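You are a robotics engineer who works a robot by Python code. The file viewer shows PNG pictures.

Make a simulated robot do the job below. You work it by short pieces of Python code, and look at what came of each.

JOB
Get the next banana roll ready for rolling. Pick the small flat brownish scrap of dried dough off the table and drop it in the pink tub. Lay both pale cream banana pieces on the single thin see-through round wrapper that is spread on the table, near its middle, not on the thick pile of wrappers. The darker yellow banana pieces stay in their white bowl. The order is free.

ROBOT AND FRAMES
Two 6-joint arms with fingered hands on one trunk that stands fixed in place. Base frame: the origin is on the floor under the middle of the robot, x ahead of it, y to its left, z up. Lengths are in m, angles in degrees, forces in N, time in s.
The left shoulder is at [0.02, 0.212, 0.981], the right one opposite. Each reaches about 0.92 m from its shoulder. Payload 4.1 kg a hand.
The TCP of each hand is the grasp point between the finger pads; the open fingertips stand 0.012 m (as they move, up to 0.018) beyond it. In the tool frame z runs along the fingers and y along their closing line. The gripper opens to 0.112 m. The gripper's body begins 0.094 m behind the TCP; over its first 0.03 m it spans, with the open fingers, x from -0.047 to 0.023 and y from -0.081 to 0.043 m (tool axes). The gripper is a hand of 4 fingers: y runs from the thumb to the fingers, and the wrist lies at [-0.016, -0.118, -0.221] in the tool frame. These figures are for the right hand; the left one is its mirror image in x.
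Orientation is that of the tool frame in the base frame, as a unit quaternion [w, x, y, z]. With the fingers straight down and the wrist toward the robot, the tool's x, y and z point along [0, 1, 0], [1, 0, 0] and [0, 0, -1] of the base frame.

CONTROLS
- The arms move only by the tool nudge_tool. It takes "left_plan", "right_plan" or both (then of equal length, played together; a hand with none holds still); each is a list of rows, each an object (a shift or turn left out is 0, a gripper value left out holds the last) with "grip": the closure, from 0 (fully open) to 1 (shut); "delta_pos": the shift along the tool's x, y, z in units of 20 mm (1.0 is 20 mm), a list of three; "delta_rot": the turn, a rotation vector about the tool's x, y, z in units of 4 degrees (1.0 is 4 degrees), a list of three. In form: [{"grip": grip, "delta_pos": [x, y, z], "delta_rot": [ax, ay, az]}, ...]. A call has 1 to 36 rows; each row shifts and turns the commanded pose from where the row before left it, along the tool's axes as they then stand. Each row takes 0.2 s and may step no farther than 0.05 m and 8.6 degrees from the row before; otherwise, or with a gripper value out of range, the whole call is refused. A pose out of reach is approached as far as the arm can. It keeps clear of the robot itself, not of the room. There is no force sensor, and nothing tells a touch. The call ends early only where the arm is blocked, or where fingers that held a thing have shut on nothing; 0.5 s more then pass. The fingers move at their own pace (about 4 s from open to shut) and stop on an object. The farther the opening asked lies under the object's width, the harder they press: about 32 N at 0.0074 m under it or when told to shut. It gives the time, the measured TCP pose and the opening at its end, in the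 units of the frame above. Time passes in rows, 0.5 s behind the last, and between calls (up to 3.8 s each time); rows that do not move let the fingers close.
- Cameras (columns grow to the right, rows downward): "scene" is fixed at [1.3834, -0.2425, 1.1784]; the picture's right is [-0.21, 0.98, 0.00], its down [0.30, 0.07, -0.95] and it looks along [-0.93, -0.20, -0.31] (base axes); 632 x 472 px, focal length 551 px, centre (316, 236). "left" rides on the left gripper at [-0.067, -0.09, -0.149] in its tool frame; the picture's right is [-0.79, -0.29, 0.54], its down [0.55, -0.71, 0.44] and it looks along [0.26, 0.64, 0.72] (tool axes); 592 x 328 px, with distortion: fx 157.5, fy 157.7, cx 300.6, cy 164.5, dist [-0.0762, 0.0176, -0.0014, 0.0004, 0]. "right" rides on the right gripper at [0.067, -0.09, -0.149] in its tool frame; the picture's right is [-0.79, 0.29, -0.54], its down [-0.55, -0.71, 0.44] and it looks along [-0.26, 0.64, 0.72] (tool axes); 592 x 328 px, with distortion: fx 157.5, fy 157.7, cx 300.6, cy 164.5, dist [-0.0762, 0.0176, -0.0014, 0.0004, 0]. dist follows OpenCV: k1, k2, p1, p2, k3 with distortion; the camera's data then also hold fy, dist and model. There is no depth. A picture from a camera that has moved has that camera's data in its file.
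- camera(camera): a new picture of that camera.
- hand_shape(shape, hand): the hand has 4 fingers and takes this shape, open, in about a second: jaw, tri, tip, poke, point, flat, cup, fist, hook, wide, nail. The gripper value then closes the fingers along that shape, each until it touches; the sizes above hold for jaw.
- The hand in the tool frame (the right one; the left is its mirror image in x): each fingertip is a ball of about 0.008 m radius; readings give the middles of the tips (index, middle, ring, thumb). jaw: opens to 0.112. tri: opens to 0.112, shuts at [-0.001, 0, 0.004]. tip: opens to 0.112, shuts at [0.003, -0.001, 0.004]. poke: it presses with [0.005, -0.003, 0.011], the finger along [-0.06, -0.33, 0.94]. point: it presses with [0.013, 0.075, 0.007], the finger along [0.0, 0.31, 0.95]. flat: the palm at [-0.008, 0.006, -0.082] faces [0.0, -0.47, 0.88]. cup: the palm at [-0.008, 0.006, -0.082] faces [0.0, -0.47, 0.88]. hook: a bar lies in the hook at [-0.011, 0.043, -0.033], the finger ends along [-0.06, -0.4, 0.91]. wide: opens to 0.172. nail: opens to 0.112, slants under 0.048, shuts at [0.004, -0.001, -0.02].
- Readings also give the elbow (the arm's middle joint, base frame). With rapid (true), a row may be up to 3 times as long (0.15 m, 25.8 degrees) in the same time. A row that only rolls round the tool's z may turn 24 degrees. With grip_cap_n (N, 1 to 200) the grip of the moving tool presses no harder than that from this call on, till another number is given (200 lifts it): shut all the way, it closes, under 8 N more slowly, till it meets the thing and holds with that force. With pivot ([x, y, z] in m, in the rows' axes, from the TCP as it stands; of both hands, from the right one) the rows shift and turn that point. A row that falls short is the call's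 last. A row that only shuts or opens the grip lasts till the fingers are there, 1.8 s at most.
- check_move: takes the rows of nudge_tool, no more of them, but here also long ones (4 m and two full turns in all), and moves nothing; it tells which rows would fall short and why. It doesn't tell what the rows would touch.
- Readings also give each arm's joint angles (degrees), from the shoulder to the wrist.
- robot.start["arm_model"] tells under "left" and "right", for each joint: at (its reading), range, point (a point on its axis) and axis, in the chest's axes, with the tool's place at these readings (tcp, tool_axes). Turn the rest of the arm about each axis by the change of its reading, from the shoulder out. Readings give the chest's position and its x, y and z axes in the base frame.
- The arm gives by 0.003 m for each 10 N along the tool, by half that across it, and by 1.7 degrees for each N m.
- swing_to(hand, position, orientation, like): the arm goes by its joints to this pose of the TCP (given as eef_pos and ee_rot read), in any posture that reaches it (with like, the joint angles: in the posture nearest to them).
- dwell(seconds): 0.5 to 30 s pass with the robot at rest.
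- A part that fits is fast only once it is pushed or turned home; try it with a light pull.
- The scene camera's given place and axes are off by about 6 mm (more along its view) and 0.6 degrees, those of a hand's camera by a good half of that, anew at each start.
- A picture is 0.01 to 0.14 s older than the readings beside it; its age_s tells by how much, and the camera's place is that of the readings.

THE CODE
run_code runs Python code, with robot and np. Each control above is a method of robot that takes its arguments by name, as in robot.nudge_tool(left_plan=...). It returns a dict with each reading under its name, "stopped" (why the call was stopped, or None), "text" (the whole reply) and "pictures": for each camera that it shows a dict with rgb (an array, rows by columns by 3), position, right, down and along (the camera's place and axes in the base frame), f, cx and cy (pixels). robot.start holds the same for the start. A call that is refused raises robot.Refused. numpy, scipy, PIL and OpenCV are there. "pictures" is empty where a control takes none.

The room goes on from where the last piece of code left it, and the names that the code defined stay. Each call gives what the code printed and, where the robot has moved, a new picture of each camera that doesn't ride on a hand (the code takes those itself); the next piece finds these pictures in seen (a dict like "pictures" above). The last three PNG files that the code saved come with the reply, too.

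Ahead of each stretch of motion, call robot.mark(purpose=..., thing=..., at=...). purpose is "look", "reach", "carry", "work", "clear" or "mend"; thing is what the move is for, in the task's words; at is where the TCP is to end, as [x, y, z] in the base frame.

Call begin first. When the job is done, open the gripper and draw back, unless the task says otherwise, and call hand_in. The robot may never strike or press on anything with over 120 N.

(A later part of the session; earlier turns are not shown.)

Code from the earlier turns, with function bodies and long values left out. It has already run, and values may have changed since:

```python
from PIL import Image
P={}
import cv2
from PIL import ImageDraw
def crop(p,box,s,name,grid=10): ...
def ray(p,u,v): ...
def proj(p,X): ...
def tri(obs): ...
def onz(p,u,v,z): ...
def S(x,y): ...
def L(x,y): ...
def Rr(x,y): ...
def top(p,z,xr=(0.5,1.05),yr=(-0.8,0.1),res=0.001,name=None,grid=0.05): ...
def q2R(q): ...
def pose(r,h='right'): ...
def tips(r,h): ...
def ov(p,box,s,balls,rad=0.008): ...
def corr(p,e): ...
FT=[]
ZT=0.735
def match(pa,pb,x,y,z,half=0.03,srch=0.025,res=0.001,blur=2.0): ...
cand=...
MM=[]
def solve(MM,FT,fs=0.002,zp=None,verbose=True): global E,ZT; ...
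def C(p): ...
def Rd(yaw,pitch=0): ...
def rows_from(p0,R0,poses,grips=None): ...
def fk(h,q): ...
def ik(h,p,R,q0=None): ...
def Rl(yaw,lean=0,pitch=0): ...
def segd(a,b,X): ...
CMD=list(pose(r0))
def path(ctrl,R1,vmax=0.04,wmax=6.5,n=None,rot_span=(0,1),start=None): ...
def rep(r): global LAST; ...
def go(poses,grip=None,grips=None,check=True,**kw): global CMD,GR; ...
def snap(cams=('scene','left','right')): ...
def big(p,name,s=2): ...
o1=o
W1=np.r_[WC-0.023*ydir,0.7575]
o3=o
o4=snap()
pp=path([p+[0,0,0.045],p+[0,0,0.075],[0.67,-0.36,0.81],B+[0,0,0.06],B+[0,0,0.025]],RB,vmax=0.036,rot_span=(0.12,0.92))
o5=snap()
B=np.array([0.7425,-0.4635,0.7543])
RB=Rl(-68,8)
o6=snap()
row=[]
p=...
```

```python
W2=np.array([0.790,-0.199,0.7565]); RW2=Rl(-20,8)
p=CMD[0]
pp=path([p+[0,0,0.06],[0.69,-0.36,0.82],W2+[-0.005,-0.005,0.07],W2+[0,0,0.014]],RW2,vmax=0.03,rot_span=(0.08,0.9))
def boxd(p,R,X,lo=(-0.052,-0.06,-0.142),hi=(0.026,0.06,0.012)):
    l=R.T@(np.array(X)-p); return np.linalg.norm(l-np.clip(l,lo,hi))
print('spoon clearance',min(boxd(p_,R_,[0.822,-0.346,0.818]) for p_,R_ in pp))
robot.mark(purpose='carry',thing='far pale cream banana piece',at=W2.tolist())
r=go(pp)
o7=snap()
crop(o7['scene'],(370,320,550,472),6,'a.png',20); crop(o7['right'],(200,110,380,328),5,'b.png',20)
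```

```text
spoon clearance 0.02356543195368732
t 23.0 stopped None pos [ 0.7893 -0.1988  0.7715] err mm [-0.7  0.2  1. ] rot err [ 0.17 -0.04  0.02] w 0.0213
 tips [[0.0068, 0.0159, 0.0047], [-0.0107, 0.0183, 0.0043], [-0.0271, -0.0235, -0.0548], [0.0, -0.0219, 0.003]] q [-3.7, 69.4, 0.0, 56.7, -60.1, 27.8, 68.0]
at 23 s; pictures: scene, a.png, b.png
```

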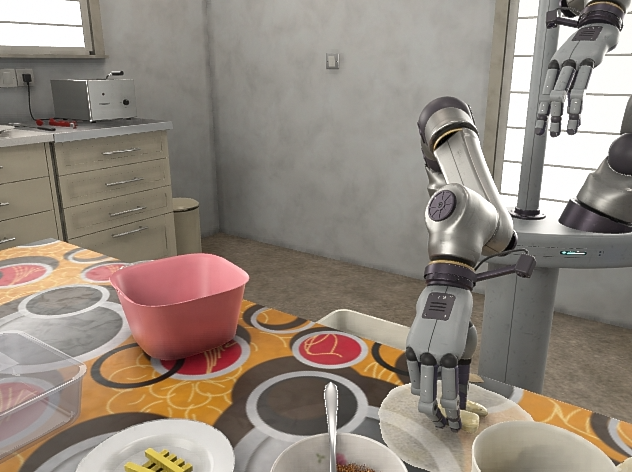

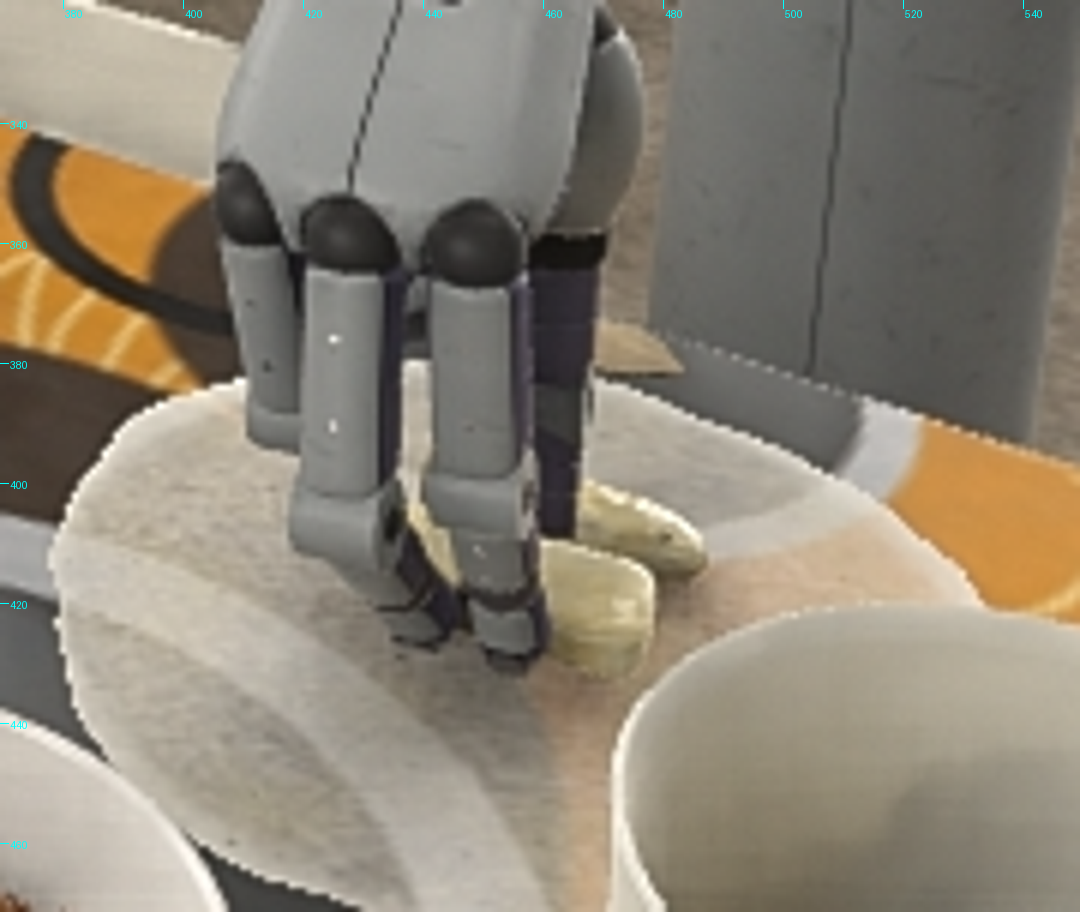

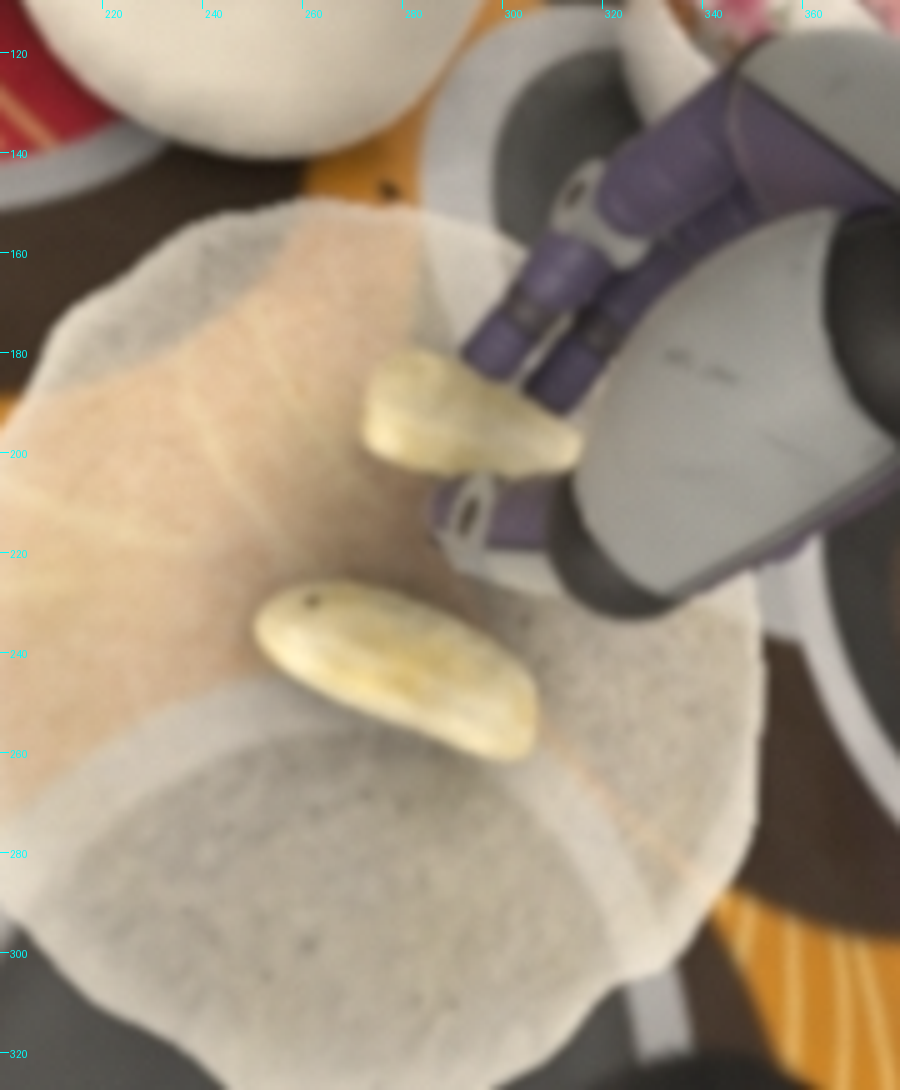

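```python
r=go(path([W2],RW2,n=3))
robot.mark(purpose='clear',thing='far pale cream banana piece',at=(W2+[0,0,0.04]).tolist())
r=go([tuple(CMD)],grips=[0.66])
o8=snap()
crop(o8['right'],(200,110,380,328),4,'a.png',20)
for oo in [o3,o4,o5,o6,o7]:
  for x,y in cand+[(0.83,-0.36),(0.7,-0.33),(0.58,-0.35),(0.68,-0.125),(0.665,-0.225),(0.66,-0.24),(0.72,-0.07),(0.79,-0.1),(0.68,-0.245),(0.7,-0.125)]:
    for a in ['scene']:
        m=match(P[a],oo['right'],x,y,ZT,half=0.018,srch=0.006,blur=1.5)
        if m and m['s']>0.93 and m['ev']>0.003: MM.append(m); print(a,x,y,round(m['s'],3),round(m['ev'],4),(m['d']*1000).round(1))
  print()
s=solve(MM,FT)
row=[]
for p in [P['scene'],o3['right'],o4['right'],P['right']]:
    top(C(p),ZT,xr=(0.61,0.69),yr=(-0.22,-0.13),res=0.00013,name='b.png',grid=0.01); row.append(np.array(Image.open('b.png')))
Image.fromarray(np.vstack([np.hstack(row[:2]),np.hstack(row[2:])])).save('b.png')
crop(P['scene'],(440,358,500,392),20,'c.png')
```

```text
t 24.0 stopped None pos [ 0.7892 -0.1991  0.7569] err mm [-0.8 -0.1  0.4] rot err [0.1  0.05 0.01] w 0.0213
 tips [[0.0068, 0.0159, 0.0047], [-0.0107, 0.0183, 0.0043], [-0.0271, -0.0235, -0.0548], [0.0, -0.0219, 0.003]] q [-3.1, 70.8, 0.0, 56.7, -62.4, 26.7, 70.1]
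t 25.4 stopped None pos [ 0.7893 -0.1991  0.7567] err mm [-0.7 -0.1  0.2] rot err [0.1  0.05 0.01] w 0.0386
 tips [[0.0078, 0.0273, 0.0034], [-0.0113, 0.0274, 0.0044], [-0.0268, -0.0224, -0.0456], [0.0002, -0.0283, 0.0041]] q [-3.1, 70.8, 0.0, 56.6, -62.3, 26.7, 70.1]
scene 0.67 -0.31 0.983 0.0085 [-0.1 -2.8]
scene 0.67 -0.25 0.993 0.0127 [-0.1 -2. ]
scene 0.69 -0.12 0.986 0.0141 [ 0.9 -1. ]
scene 0.73 -0.05 0.963 0.0231 [ 0.7 -0.3]
scene 0.68 -0.42 0.99 0.004 [ 0.2 -4.4]
scene 0.63 -0.32 0.988 0.0052 [ 0.1 -2.5]
scene 0.68 -0.125 0.987 0.0147 [ 0.6 -1.3]
scene 0.665 -0.225 0.991 0.0043 [ 0.2 -1.4]
scene 0.66 -0.24 0.987 0.022 [-0.2 -2. ]
scene 0.72 -0.07 0.98 0.0142 [ 0.3 -0.4]
scene 0.68 -0.245 0.992 0.0093 [ 0.2 -2. ]
scene 0.7 -0.125 0.978 0.0168 [ 1.  -1.2]

scene 0.67 -0.31 0.982 0.009 [0.4 0. ]
scene 0.67 -0.25 0.992 0.0128 [0.4 0.6]
scene 0.69 -0.12 0.987 0.0144 [1.1 1.3]
scene 0.73 -0.05 0.969 0.0241 [0.8 2. ]
scene 0.68 -0.42 0.989 0.0039 [ 0.8 -1. ]
scene 0.63 -0.32 0.987 0.0058 [0.9 0.3]
scene 0.68 -0.125 0.988 0.015 [0.8 1.1]
scene 0.665 -0.225 0.991 0.0046 [0.7 1. ]
scene 0.66 -0.24 0.985 0.0218 [0.2 0.5]
scene 0.72 -0.07 0.988 0.0138 [0.4 1.9]
scene 0.68 -0.245 0.984 0.0104 [-0.   0.7]
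scene 0.7 -0.125 0.976 0.016 [1.2 1.1]

scene 0.68 -0.42 0.993 0.005 [-1.8 -2.7]
scene 0.55 -0.53 0.977 0.0073 [-2.2 -2.1]

scene 0.68 -0.42 0.988 0.0052 [-0.6 -2.3]
scene 0.8 -0.48 0.984 0.0031 [ 1.3 -1.9]
scene 0.55 -0.53 0.944 0.0065 [-1.4 -1.8]

scene 0.68 -0.42 0.994 0.0046 [-0.  -0.9]
scene 0.72 -0.07 0.98 0.0121 [-0.7 -0. ]

scene [-3.9 -0.6 -9.3] [0.68 0.39 0.37] -0.0001
left [-1.7  1.4 -1.9] [ 0.38 -0.36  0.01] -0.001
right [-2.2  3.3  3.2] [-0.21  0.28 -0.3 ] -0.0002
ZT 0.7409822587414615 0.0006700357719138349 rms 0.645524740885035 ft [-0.5  0.5  0.8 -0.7  0.1  0.7 -0.4 -0.8 -0.2  0.3  0.8 -0.8 -0.2  0.3
 -0.6 -0.1 -0.4 -0.4  0.9 -1.2  0.6  0.3  0.1  0.3 -0.1 -0.5]
at 25 s; pictures: scene, a.png, b.png, c.png
```

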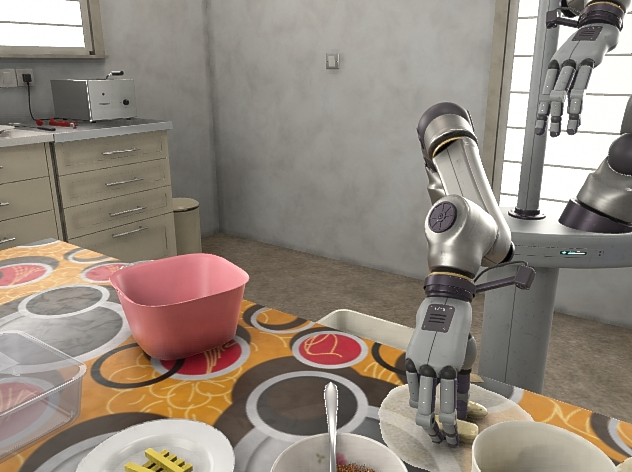

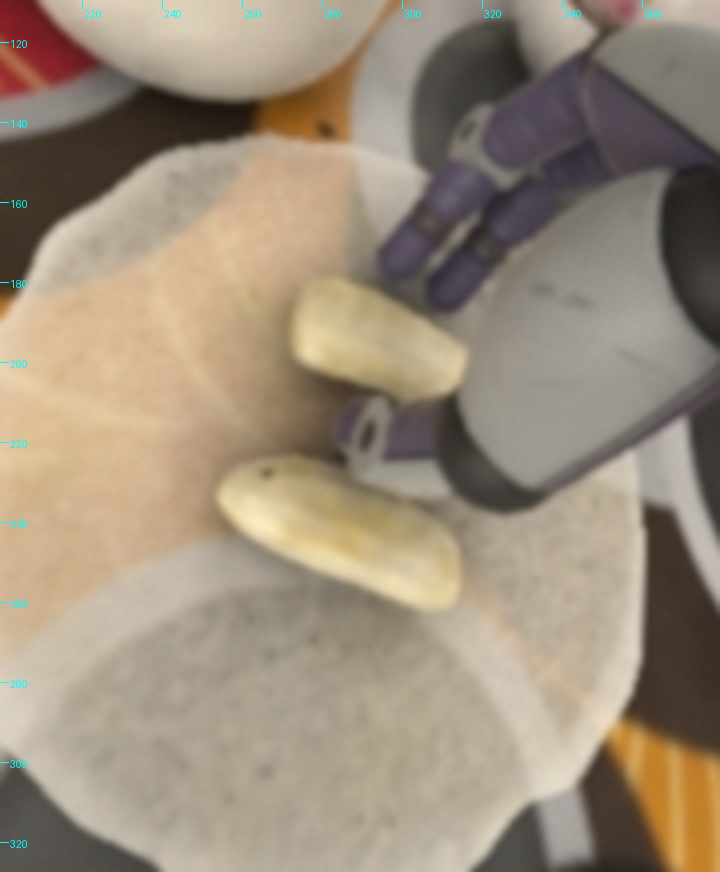

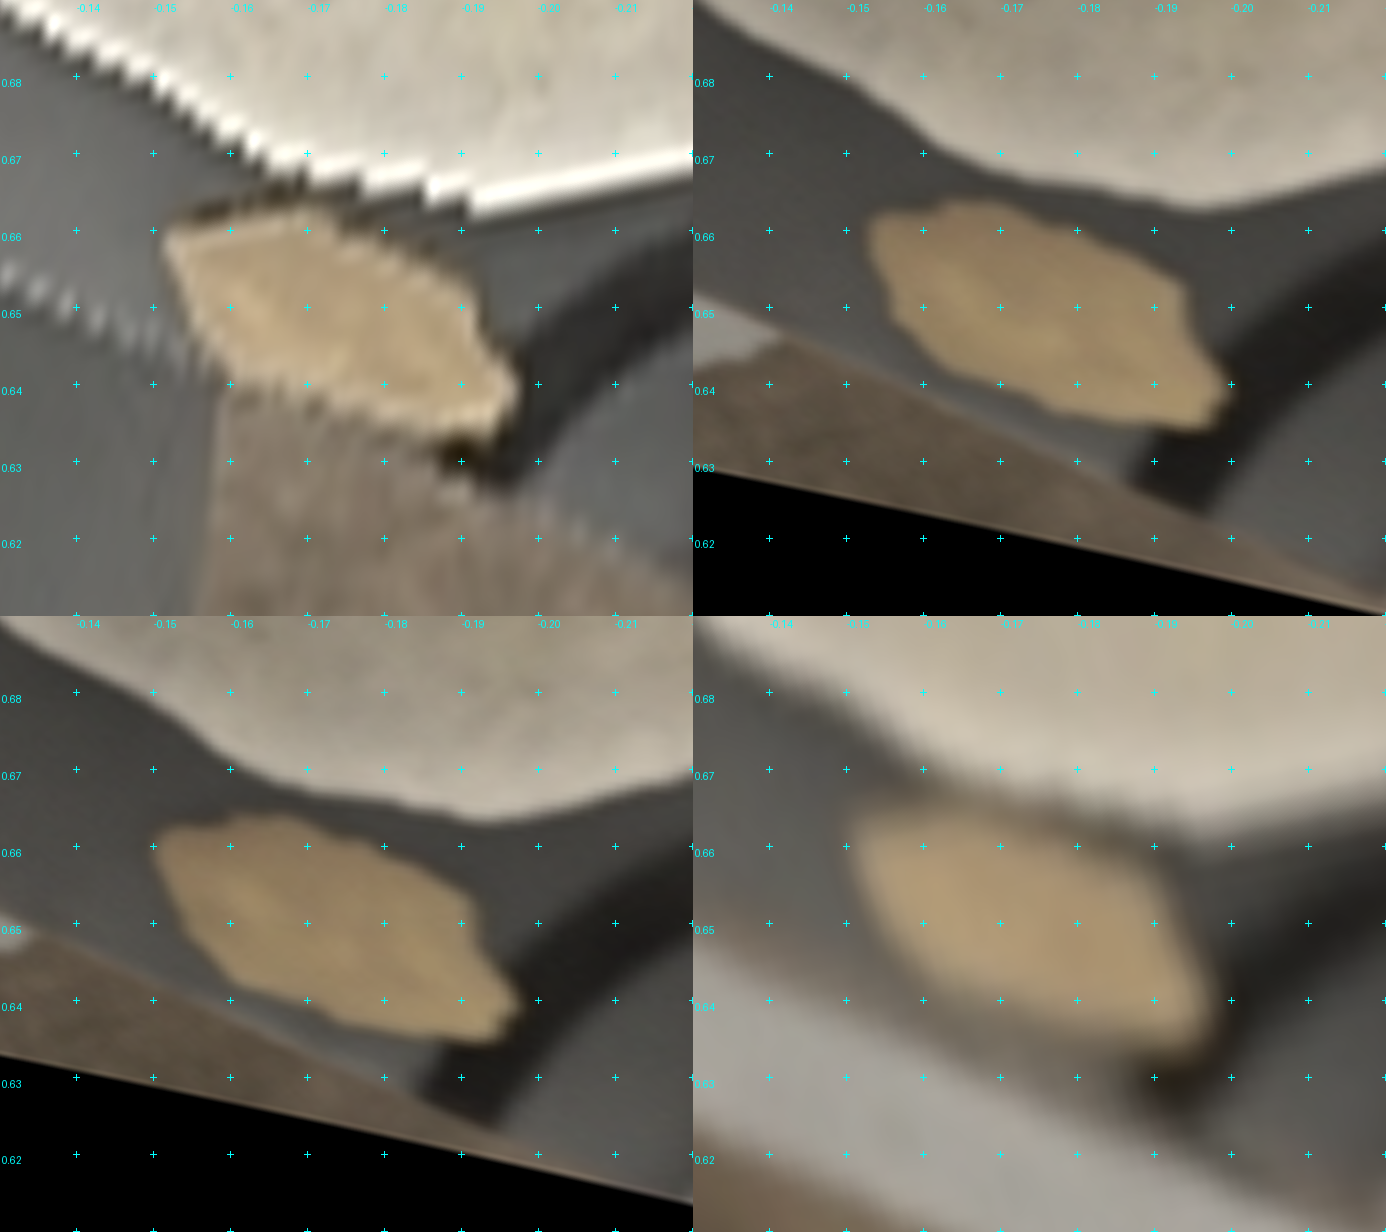

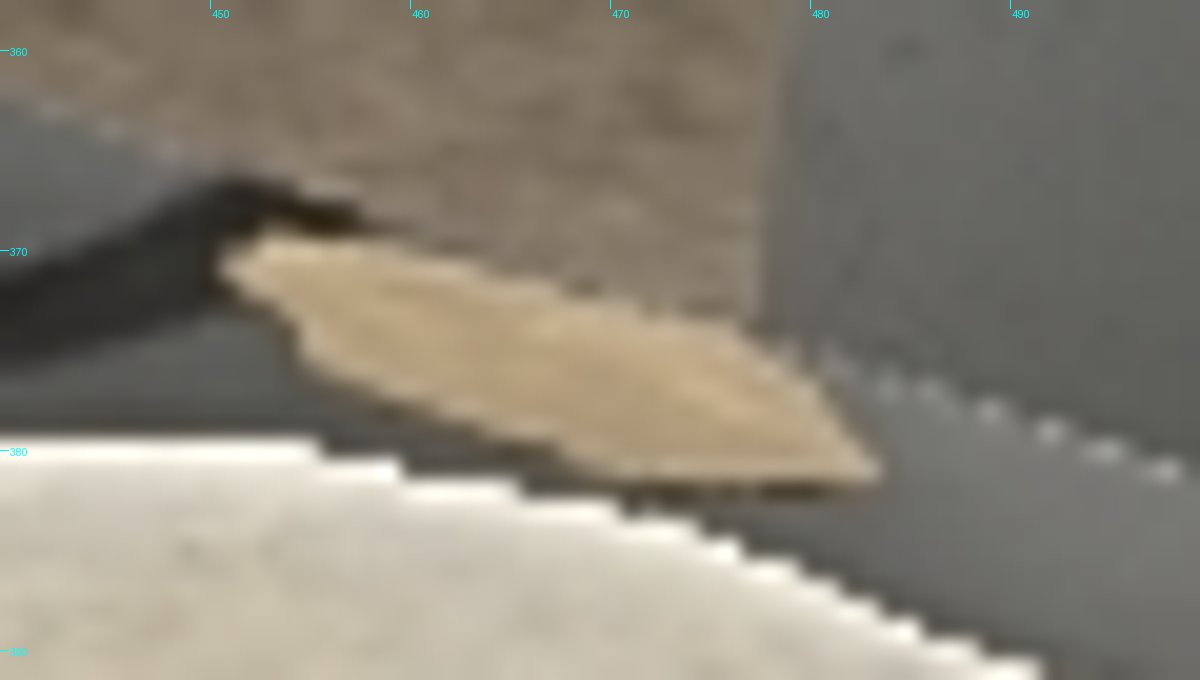

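```python
RS=Rl(-20)
SC=np.array([0.6493,-0.1738,ZT])
S0=SC-RS@np.array([0.004,-0.001,0])
robot.mark(purpose='reach',thing='scrap of dried dough',at=[float(S0[0]),float(S0[1]),0.732])
p=CMD[0]
pp=path([p+[0,0,0.04],p+[0,0,0.065],[0.69,-0.185,0.805],[S0[0],S0[1],0.782]],RS,vmax=0.03,rot_span=(0.25,1))
print(np.array([x for x,_ in pp]).round(3))
r=go(pp)
if r is not None and r['stopped'] is None:
    r=robot.hand_shape(shape='nail',hand='right'); GR=0.0; rep(r)
o9=snap()
big(o9['right'],'a.png'); crop(o9['scene'],(370,280,550,472),5,'b.png',20)
```

```text
[[ 0.79  -0.199  0.763]
 [ 0.789 -0.199  0.779]
 [ 0.776 -0.197  0.798]
 [ 0.749 -0.193  0.805]
 [ 0.719 -0.189  0.803]
 [ 0.692 -0.185  0.798]
 [ 0.669 -0.181  0.791]
 [ 0.654 -0.179  0.785]
 [ 0.649 -0.178  0.782]]
t 27.6 stopped None pos [ 0.649  -0.1761  0.7817] err mm [ 0.1  1.8 -0.3] rot err [ 0.13 -0.19  0.11] w 0.0391
 tips [[0.0078, 0.0273, 0.0034], [-0.0113, 0.0274, 0.0044], [-0.0271, -0.0206, -0.0446], [0.0002, -0.0283, 0.0041]] q [-5.2, 50.0, 0.0, 104.2, -108.2, 33.1, 119.3]
t 28.5 stopped None pos [ 0.6489 -0.1759  0.7818] err mm [ 0.   2.  -0.2] rot err [ 0.13 -0.19  0.11] w 0.1057
 tips [[0.0117, 0.0622, 0.0041], [-0.0113, -0.0136, -0.0331], [-0.0271, -0.0206, -0.0446], [-0.0002, -0.0655, 0.0018]] q [-5.2, 49.9, 0.0, 104.1, -108.0, 33.1, 119.2]
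at 28 s; pictures: scene, a.png, b.png
```

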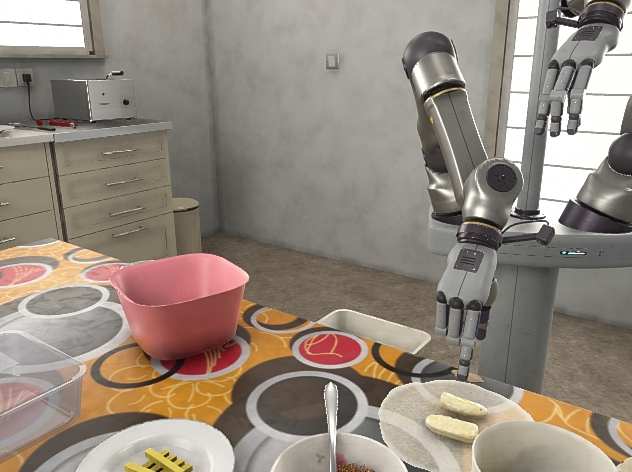

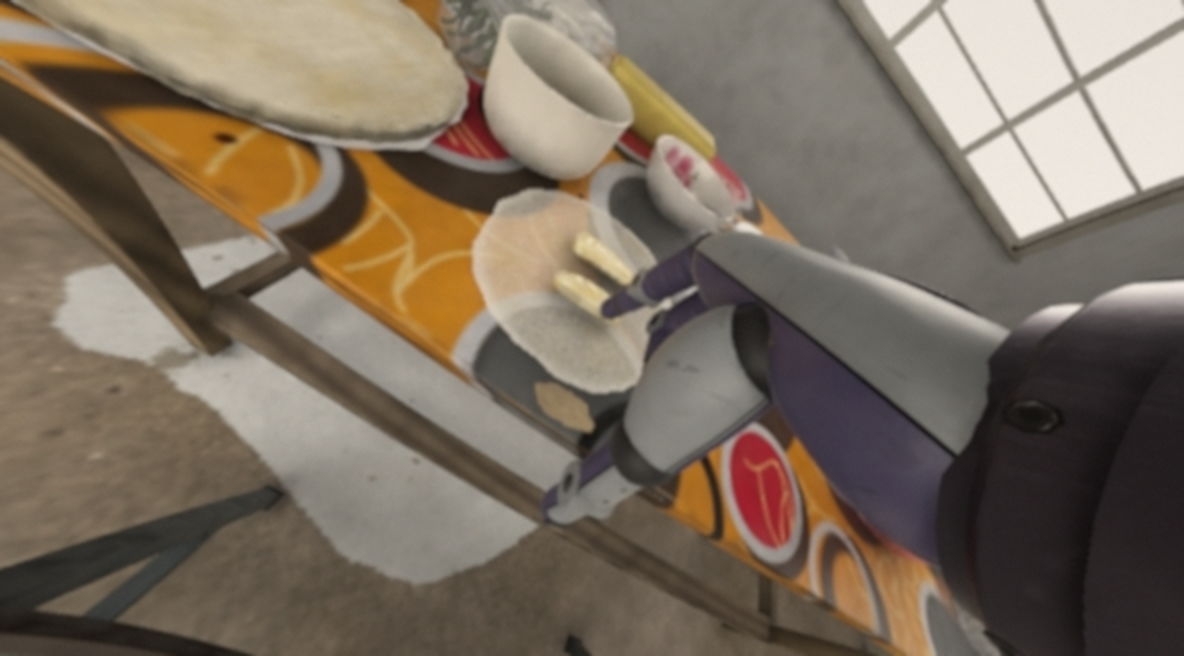

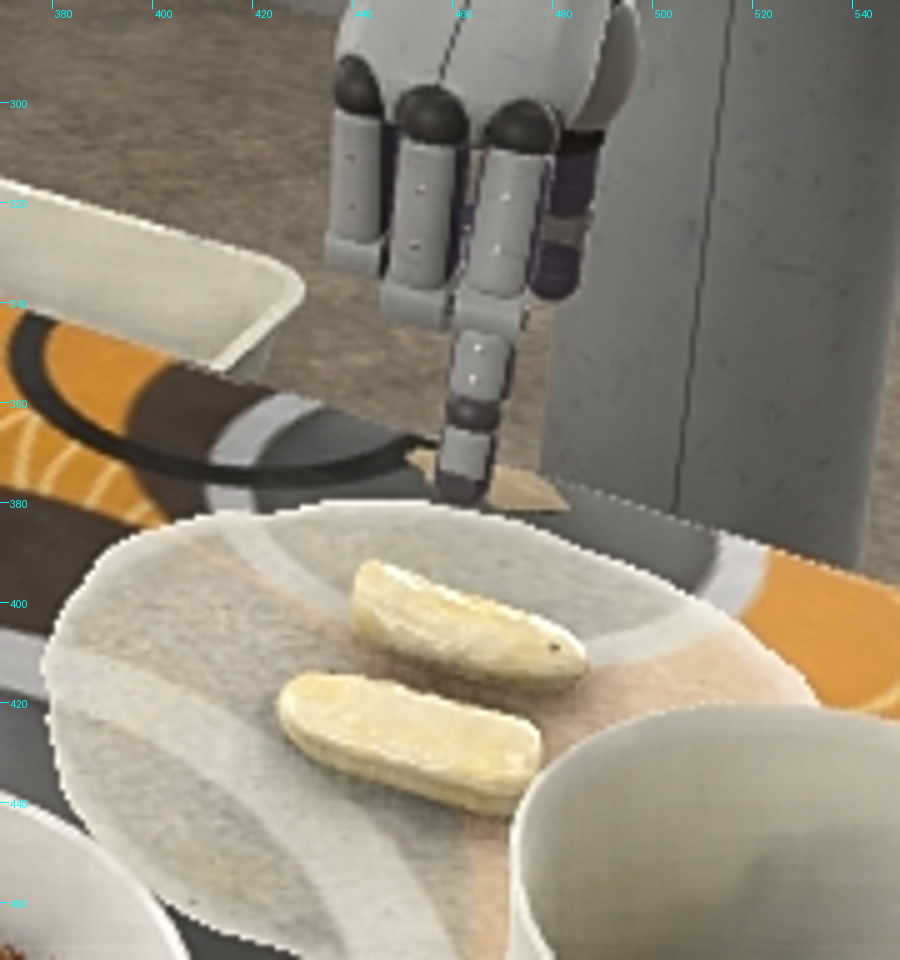

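```python
r=go(path([[S0[0],S0[1]-0.001,0.762]],RS,n=13),grips=[min(0.725,0.06*(i+1)) for i in range(13)],grip_cap_n=20)
o10=snap()
ov(C(o10['right']),(250,140,350,230),11,tips(o10['r'],'right')[[0,3]]).save('a.png'); ov(C(o10['scene']),(420,300,510,400),10,tips(o10['r'],'right')[[0,3]]).save('b.png'); crop(o10['left'],(280,110,400,220),8,'c.png')
```

```text
t 32.5 stopped None pos [ 0.6488 -0.1775  0.7638] err mm [-0.1  1.4  1.8] rot err [ 0.13 -0.19  0.11] w 0.0302
 tips [[0.0094, 0.0216, -0.0188], [-0.0109, -0.0146, -0.0349], [-0.0261, -0.0205, -0.0453], [0.001, -0.0243, -0.0209]] q [-3.7, 51.7, 0.0, 104.3, -112.5, 33.2, 123.0]
at 32 s; pictures: scene, a.png, b.png, c.png
```

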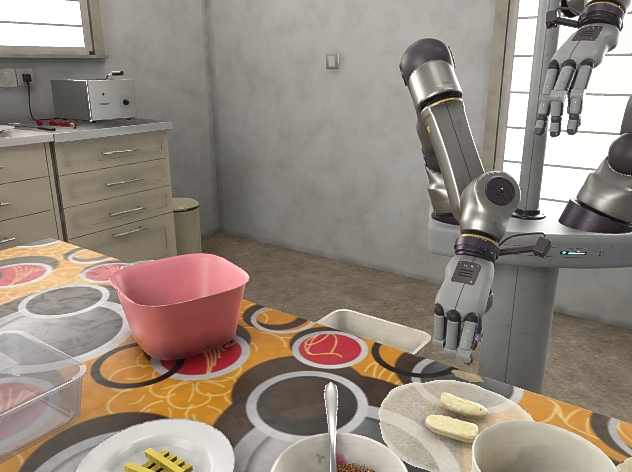

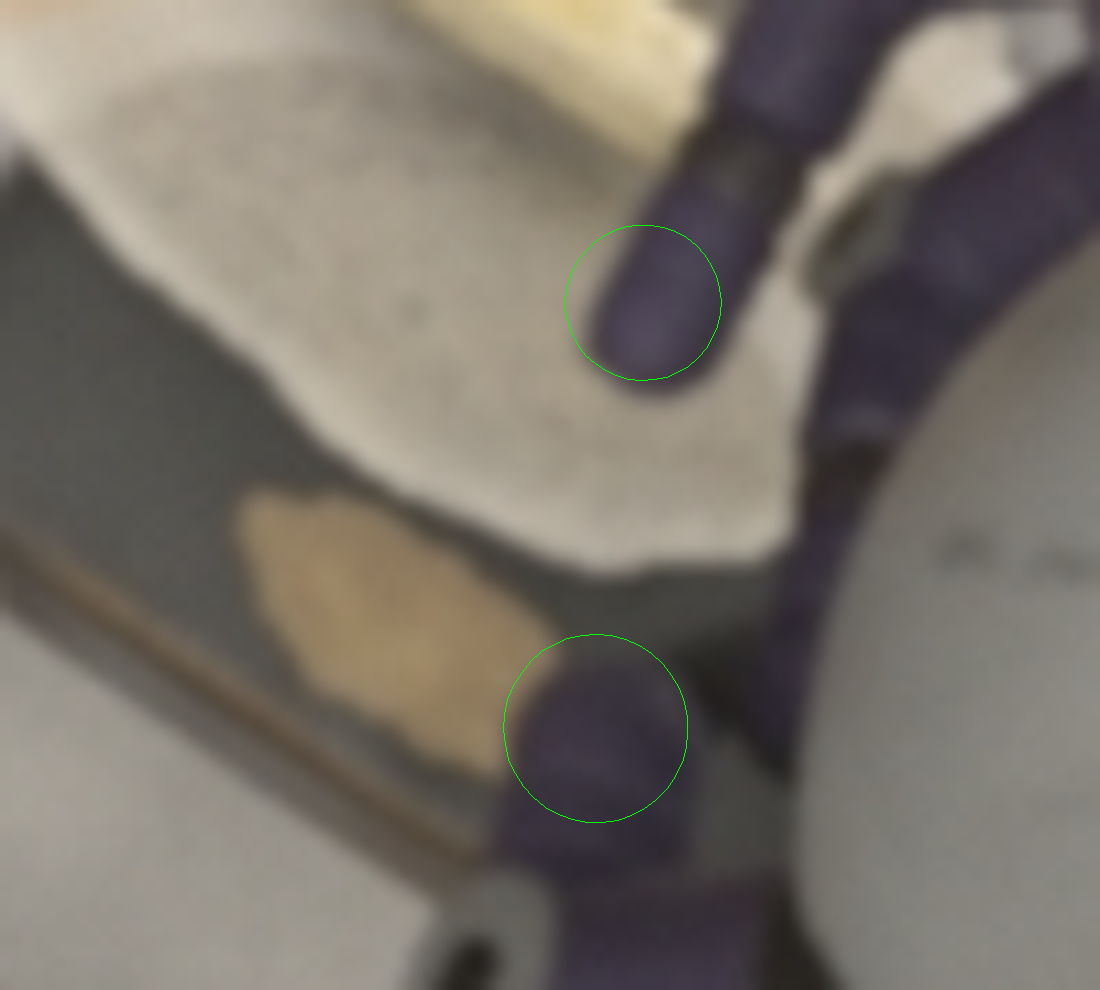

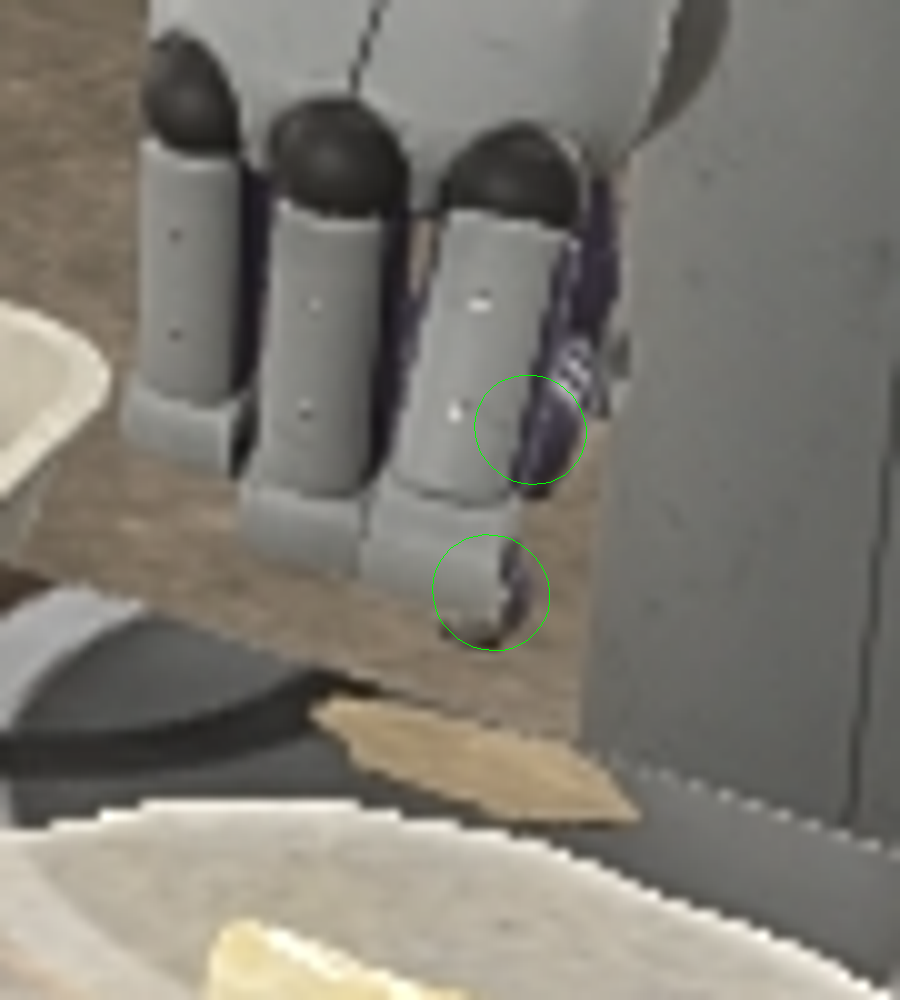

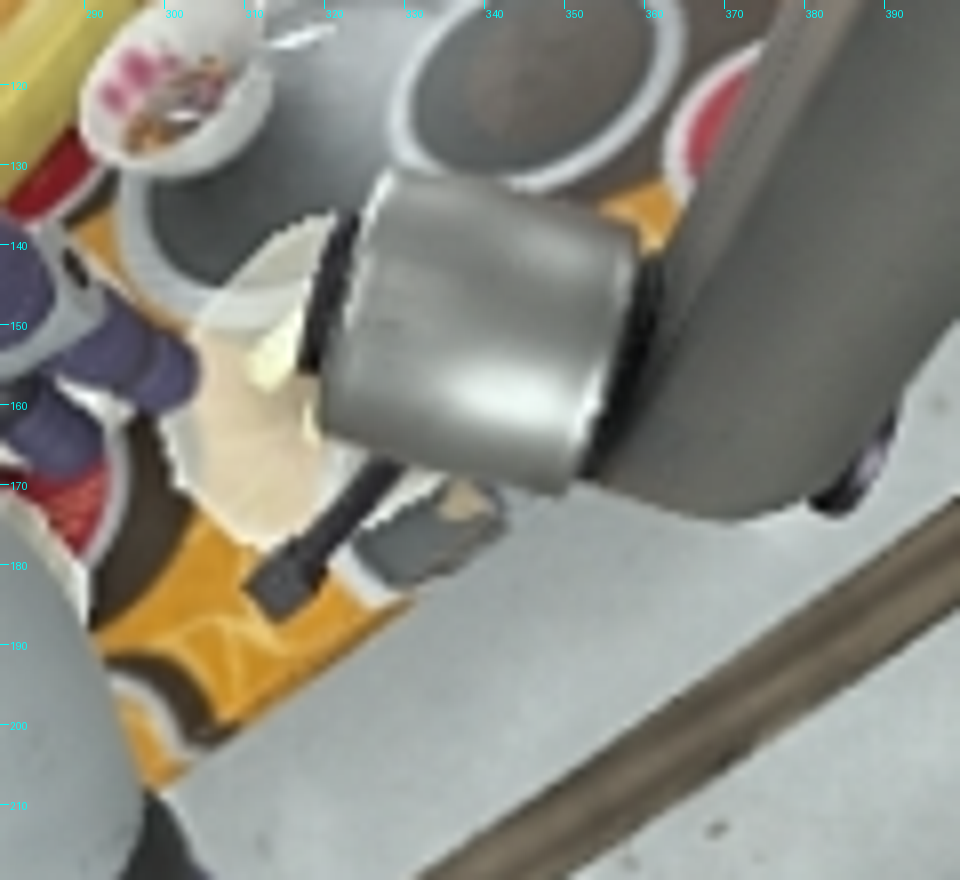

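```python
def side(p,r,h,xt,yr,zr,res=0.0001,balls=()):
    pos,R=pose(r,h)
    ys=np.arange(yr[0],yr[1],res); zs=np.arange(zr[0],zr[1],res); Y,Z=np.meshgrid(ys,zs)
    W=pos+np.stack([np.full(Y.size,xt),Y.ravel(),Z.ravel()],1)@R.T
    uv=proj(C(p),W).reshape(Y.shape+(2,)).astype(np.float32)
    im=cv2.remap(p['rgb'],uv[...,0],uv[...,1],cv2.INTER_CUBIC)
    im=(255*(im/255.)**0.6).astype(np.uint8)
    I=Image.fromarray(im); d=ImageDraw.Draw(I)
    for i in balls:
        t=r[h+'_fingertips'][i]; cx=(t[1]-yr[0])/res; cy=(t[2]-zr[0])/res; k=0.008/res
        d.ellipse([cx-k,cy-k,cx+k,cy+k],outline=(0,255,0)); d.line([cx-4,cy,cx+4,cy],fill=(0,255,0)); d.line([cx,cy-4,cx,cy+4],fill=(0,255,0))
    return np.array(I)
Image.fromarray(np.vstack([side(o_['scene'],o_['r'],'right',x,(-0.065,0.065),(-0.035,0.025),balls=b) for o_,x,b in [(o1,0.0,[3]),(o1,0.009,[0])]])).save('a.png')
Image.fromarray(np.vstack([side(o_['scene'],o_['r'],'right',x,(-0.065,0.065),(-0.035,0.025),balls=b) for o_,x,b in [(o5,0.0,[3]),(o5,0.009,[0])]])).save('b.png')
crop(o10['right'],(260,110,390,270),7,'c.png')
```

```text
at 32 s; pictures: a.png, b.png, c.png
```

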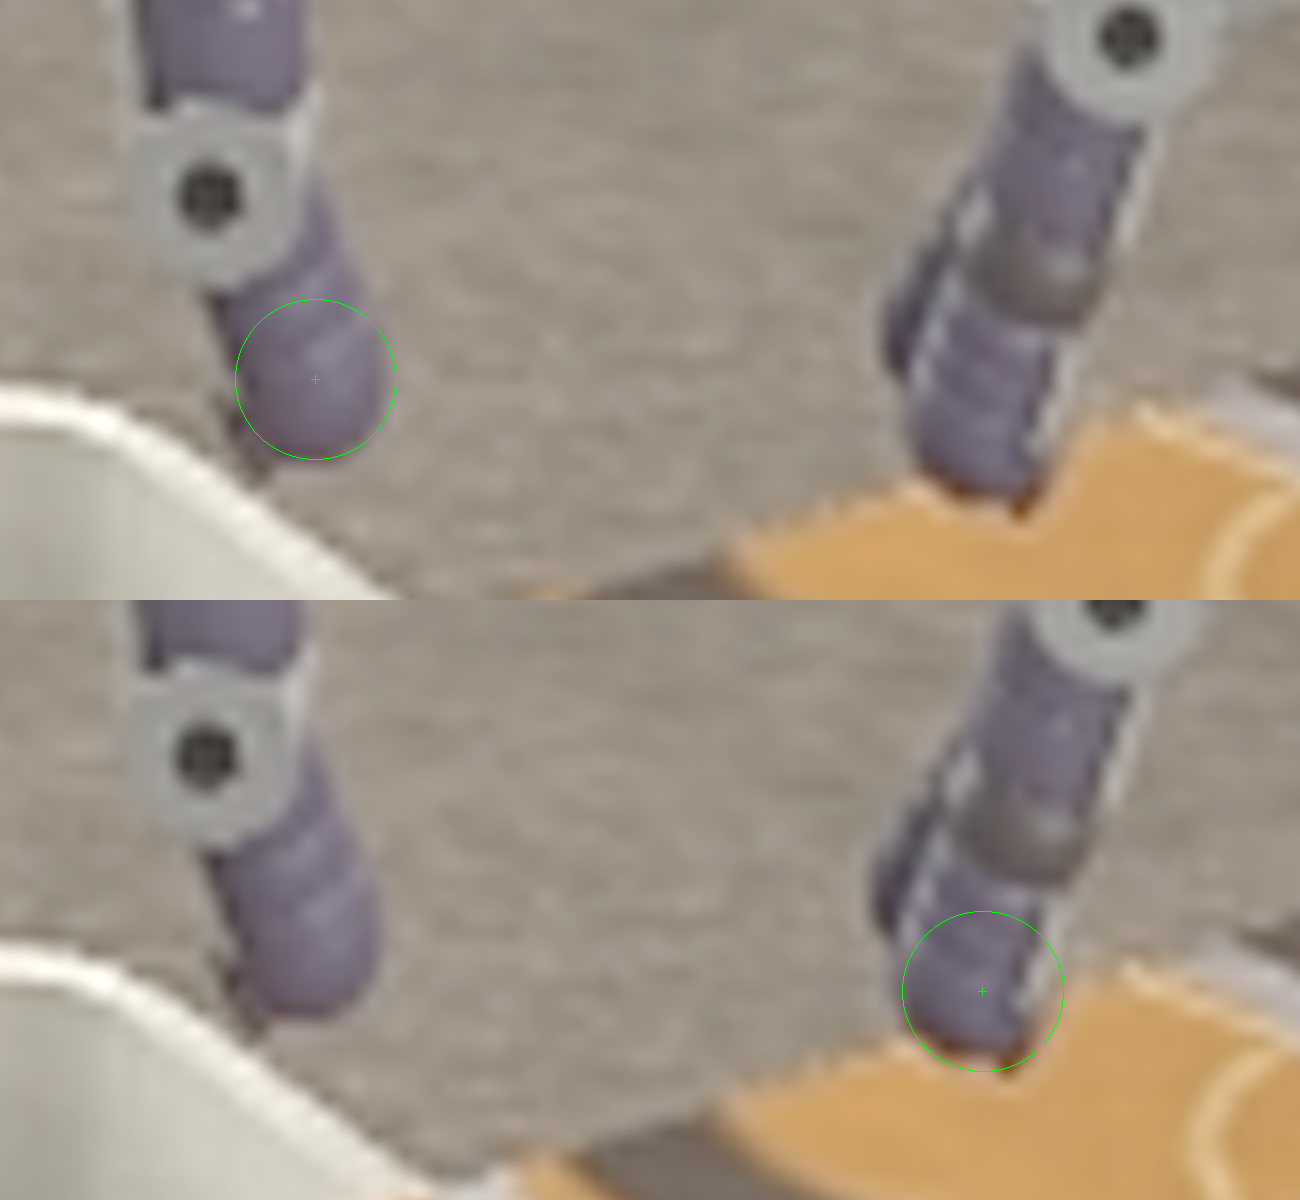

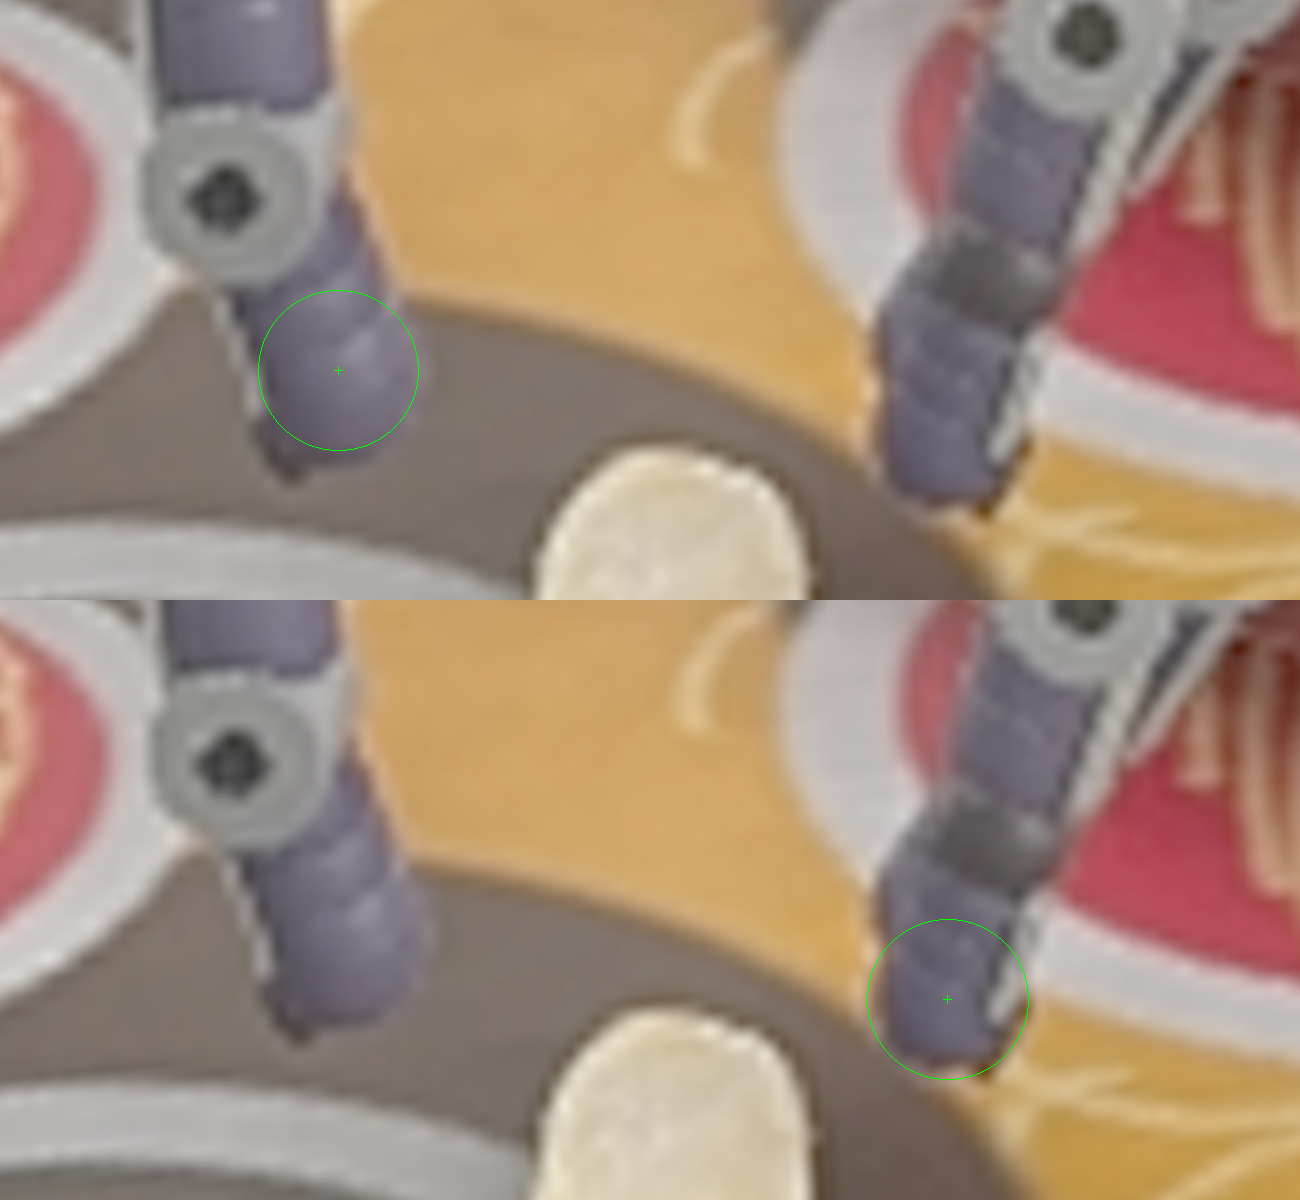

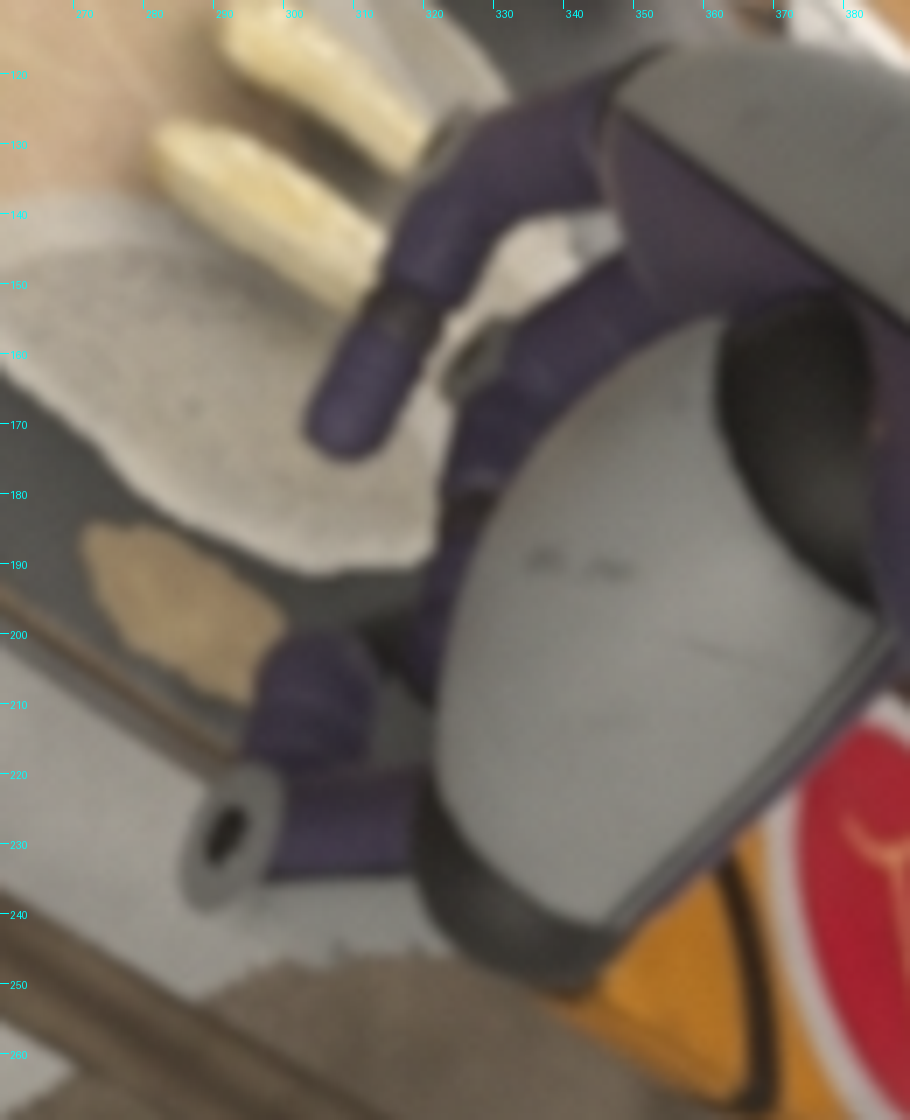

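```python
def onx(o_,u,v,xt):
    pos,R=pose(o_['r']); a,d=ray(C(o_['right']),u,v); a=R.T@(a-pos); d=R.T@d
    return a+d*(xt-a[0])/d[0]
for xt in [0.006,0.009,0.012,0.015]: print('thumb disc',onx(o10,291.8,228.4,xt).round(4))
print('thumb tip',onx(o10,250+604/11-.5,140+745/11-.5,0.001).round(4))
for xt in [0.007,0.009,0.011]: print('idx DIP',onx(o10,317.1,154.1,xt).round(4),'tip',onx(o10,250+658/11-.5,140+332/11-.5,xt).round(4))
for xt in [0.006,0.009,0.012]: print('o5 thumb disc',onx(o5,220+430/6-.5,130+565/6-.5,xt).round(4))
row=[]
for p in [o4['right'],o9['right'],o10['right'],o10['scene']]:
    top(C(p),ZT,xr=(0.61,0.69),yr=(-0.22,-0.13),res=0.00013,name='b.png',grid=0.01); row.append(np.array(Image.open('b.png')))
Image.fromarray(np.vstack([np.hstack(row[:2]),np.hstack(row[2:])])).save('b.png')
```

```text
thumb disc [ 0.006  -0.0496 -0.0225]
thumb disc [ 0.009  -0.0518 -0.0287]
thumb disc [ 0.012  -0.0541 -0.0349]
thumb disc [ 0.015  -0.0563 -0.0411]
thumb tip [ 0.001  -0.0267 -0.0233]
idx DIP [ 0.007   0.0405 -0.0258] tip [ 0.007   0.019  -0.0194]
idx DIP [ 0.009   0.0359 -0.0299] tip [ 0.009   0.0151 -0.0237]
idx DIP [ 0.011   0.0312 -0.034 ] tip [ 0.011   0.0112 -0.028 ]
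o5 thumb disc [ 0.006  -0.0427 -0.0197]
o5 thumb disc [ 0.009  -0.0452 -0.0261]
o5 thumb disc [ 0.012  -0.0477 -0.0326]
at 32 s; pictures: b.png
```

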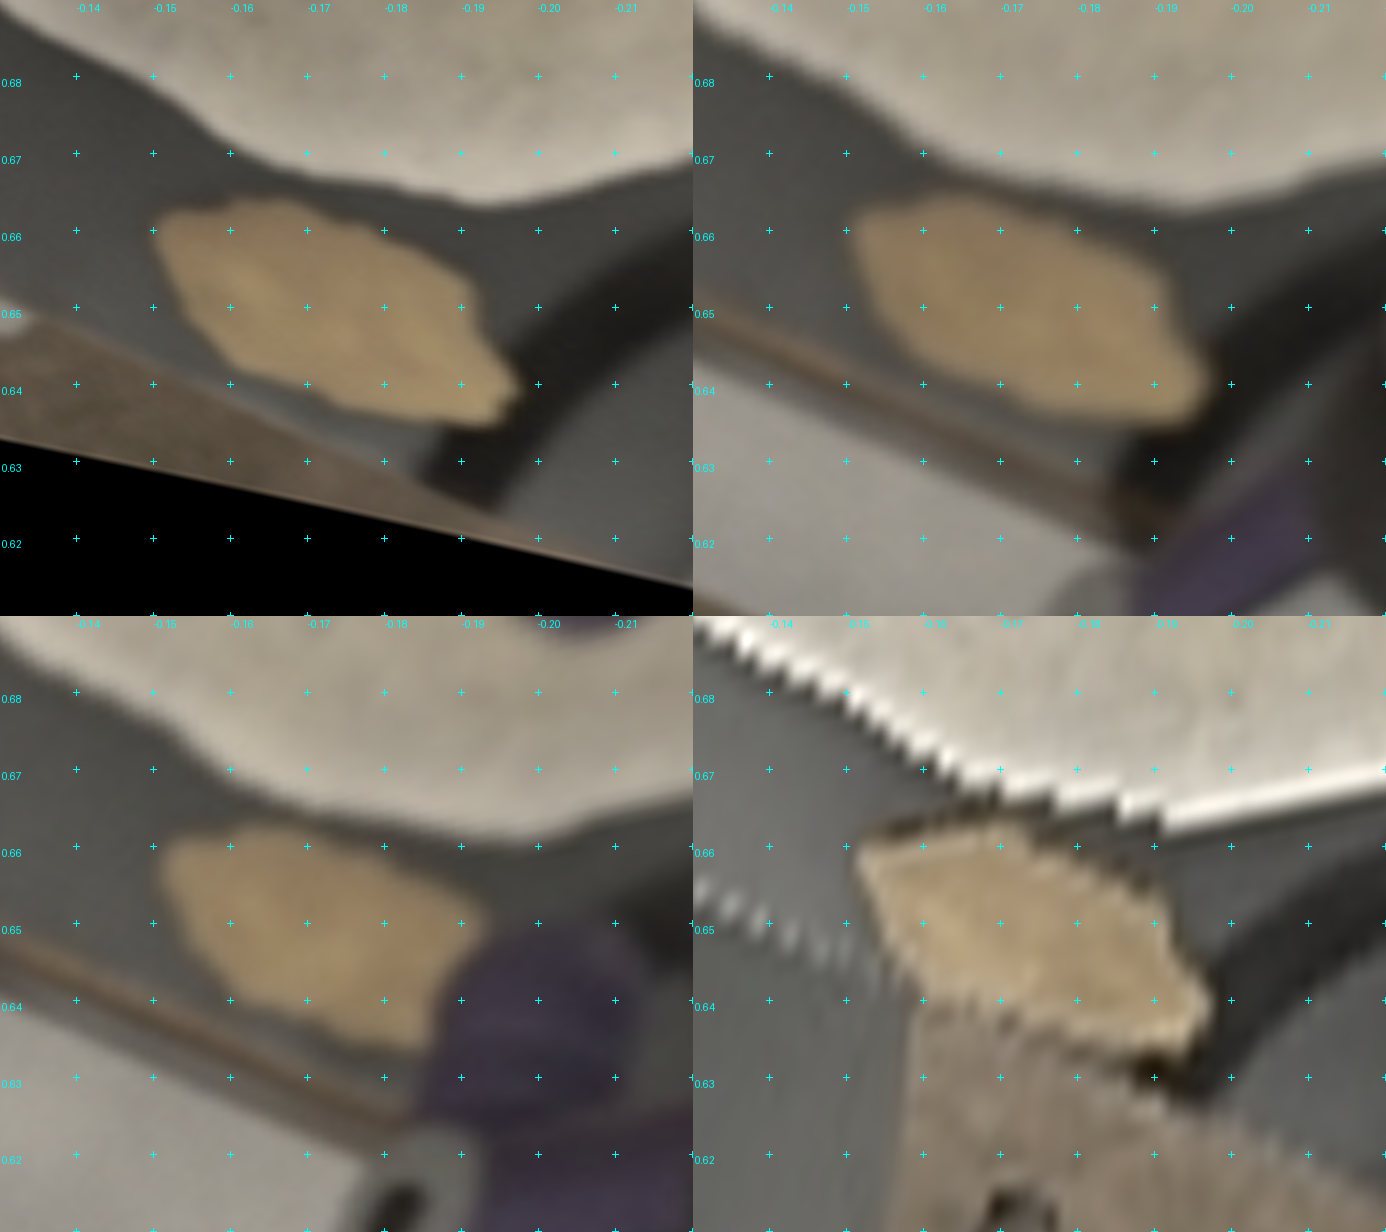

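```python
def avg(c,n=8):
    ps=[robot.camera(camera=c)['pictures'][c] for _ in range(n)]
    p=dict(ps[0]); p['rgb']=np.mean([q['rgb'].astype(float) for q in ps],0).round().astype(np.uint8); p['cam']=c; return p
def gam(p,g=0.6):
    q=dict(p); q['rgb']=(255*(p['rgb']/255.)**g).astype(np.uint8); return q
sa=avg('scene',4)
crop(gam(sa),(445,305,500,385),14,'a.png',5)
ims=[]
for o_,b in [(o1,[0,1,3]),(o5,[0,1,3]),(o8,[0,1,3]),(o10,[0,3])]:
    ims.append(np.array(ov(gam(C(o_['right'])),(275,155,335,235),10,tips(o_['r'],'right')[b],rad=0.007)))
Image.fromarray(np.vstack([np.hstack(ims[:2]),np.hstack(ims[2:])])).save('b.png')
```

```text
at 32 s; pictures: a.png, b.png
```

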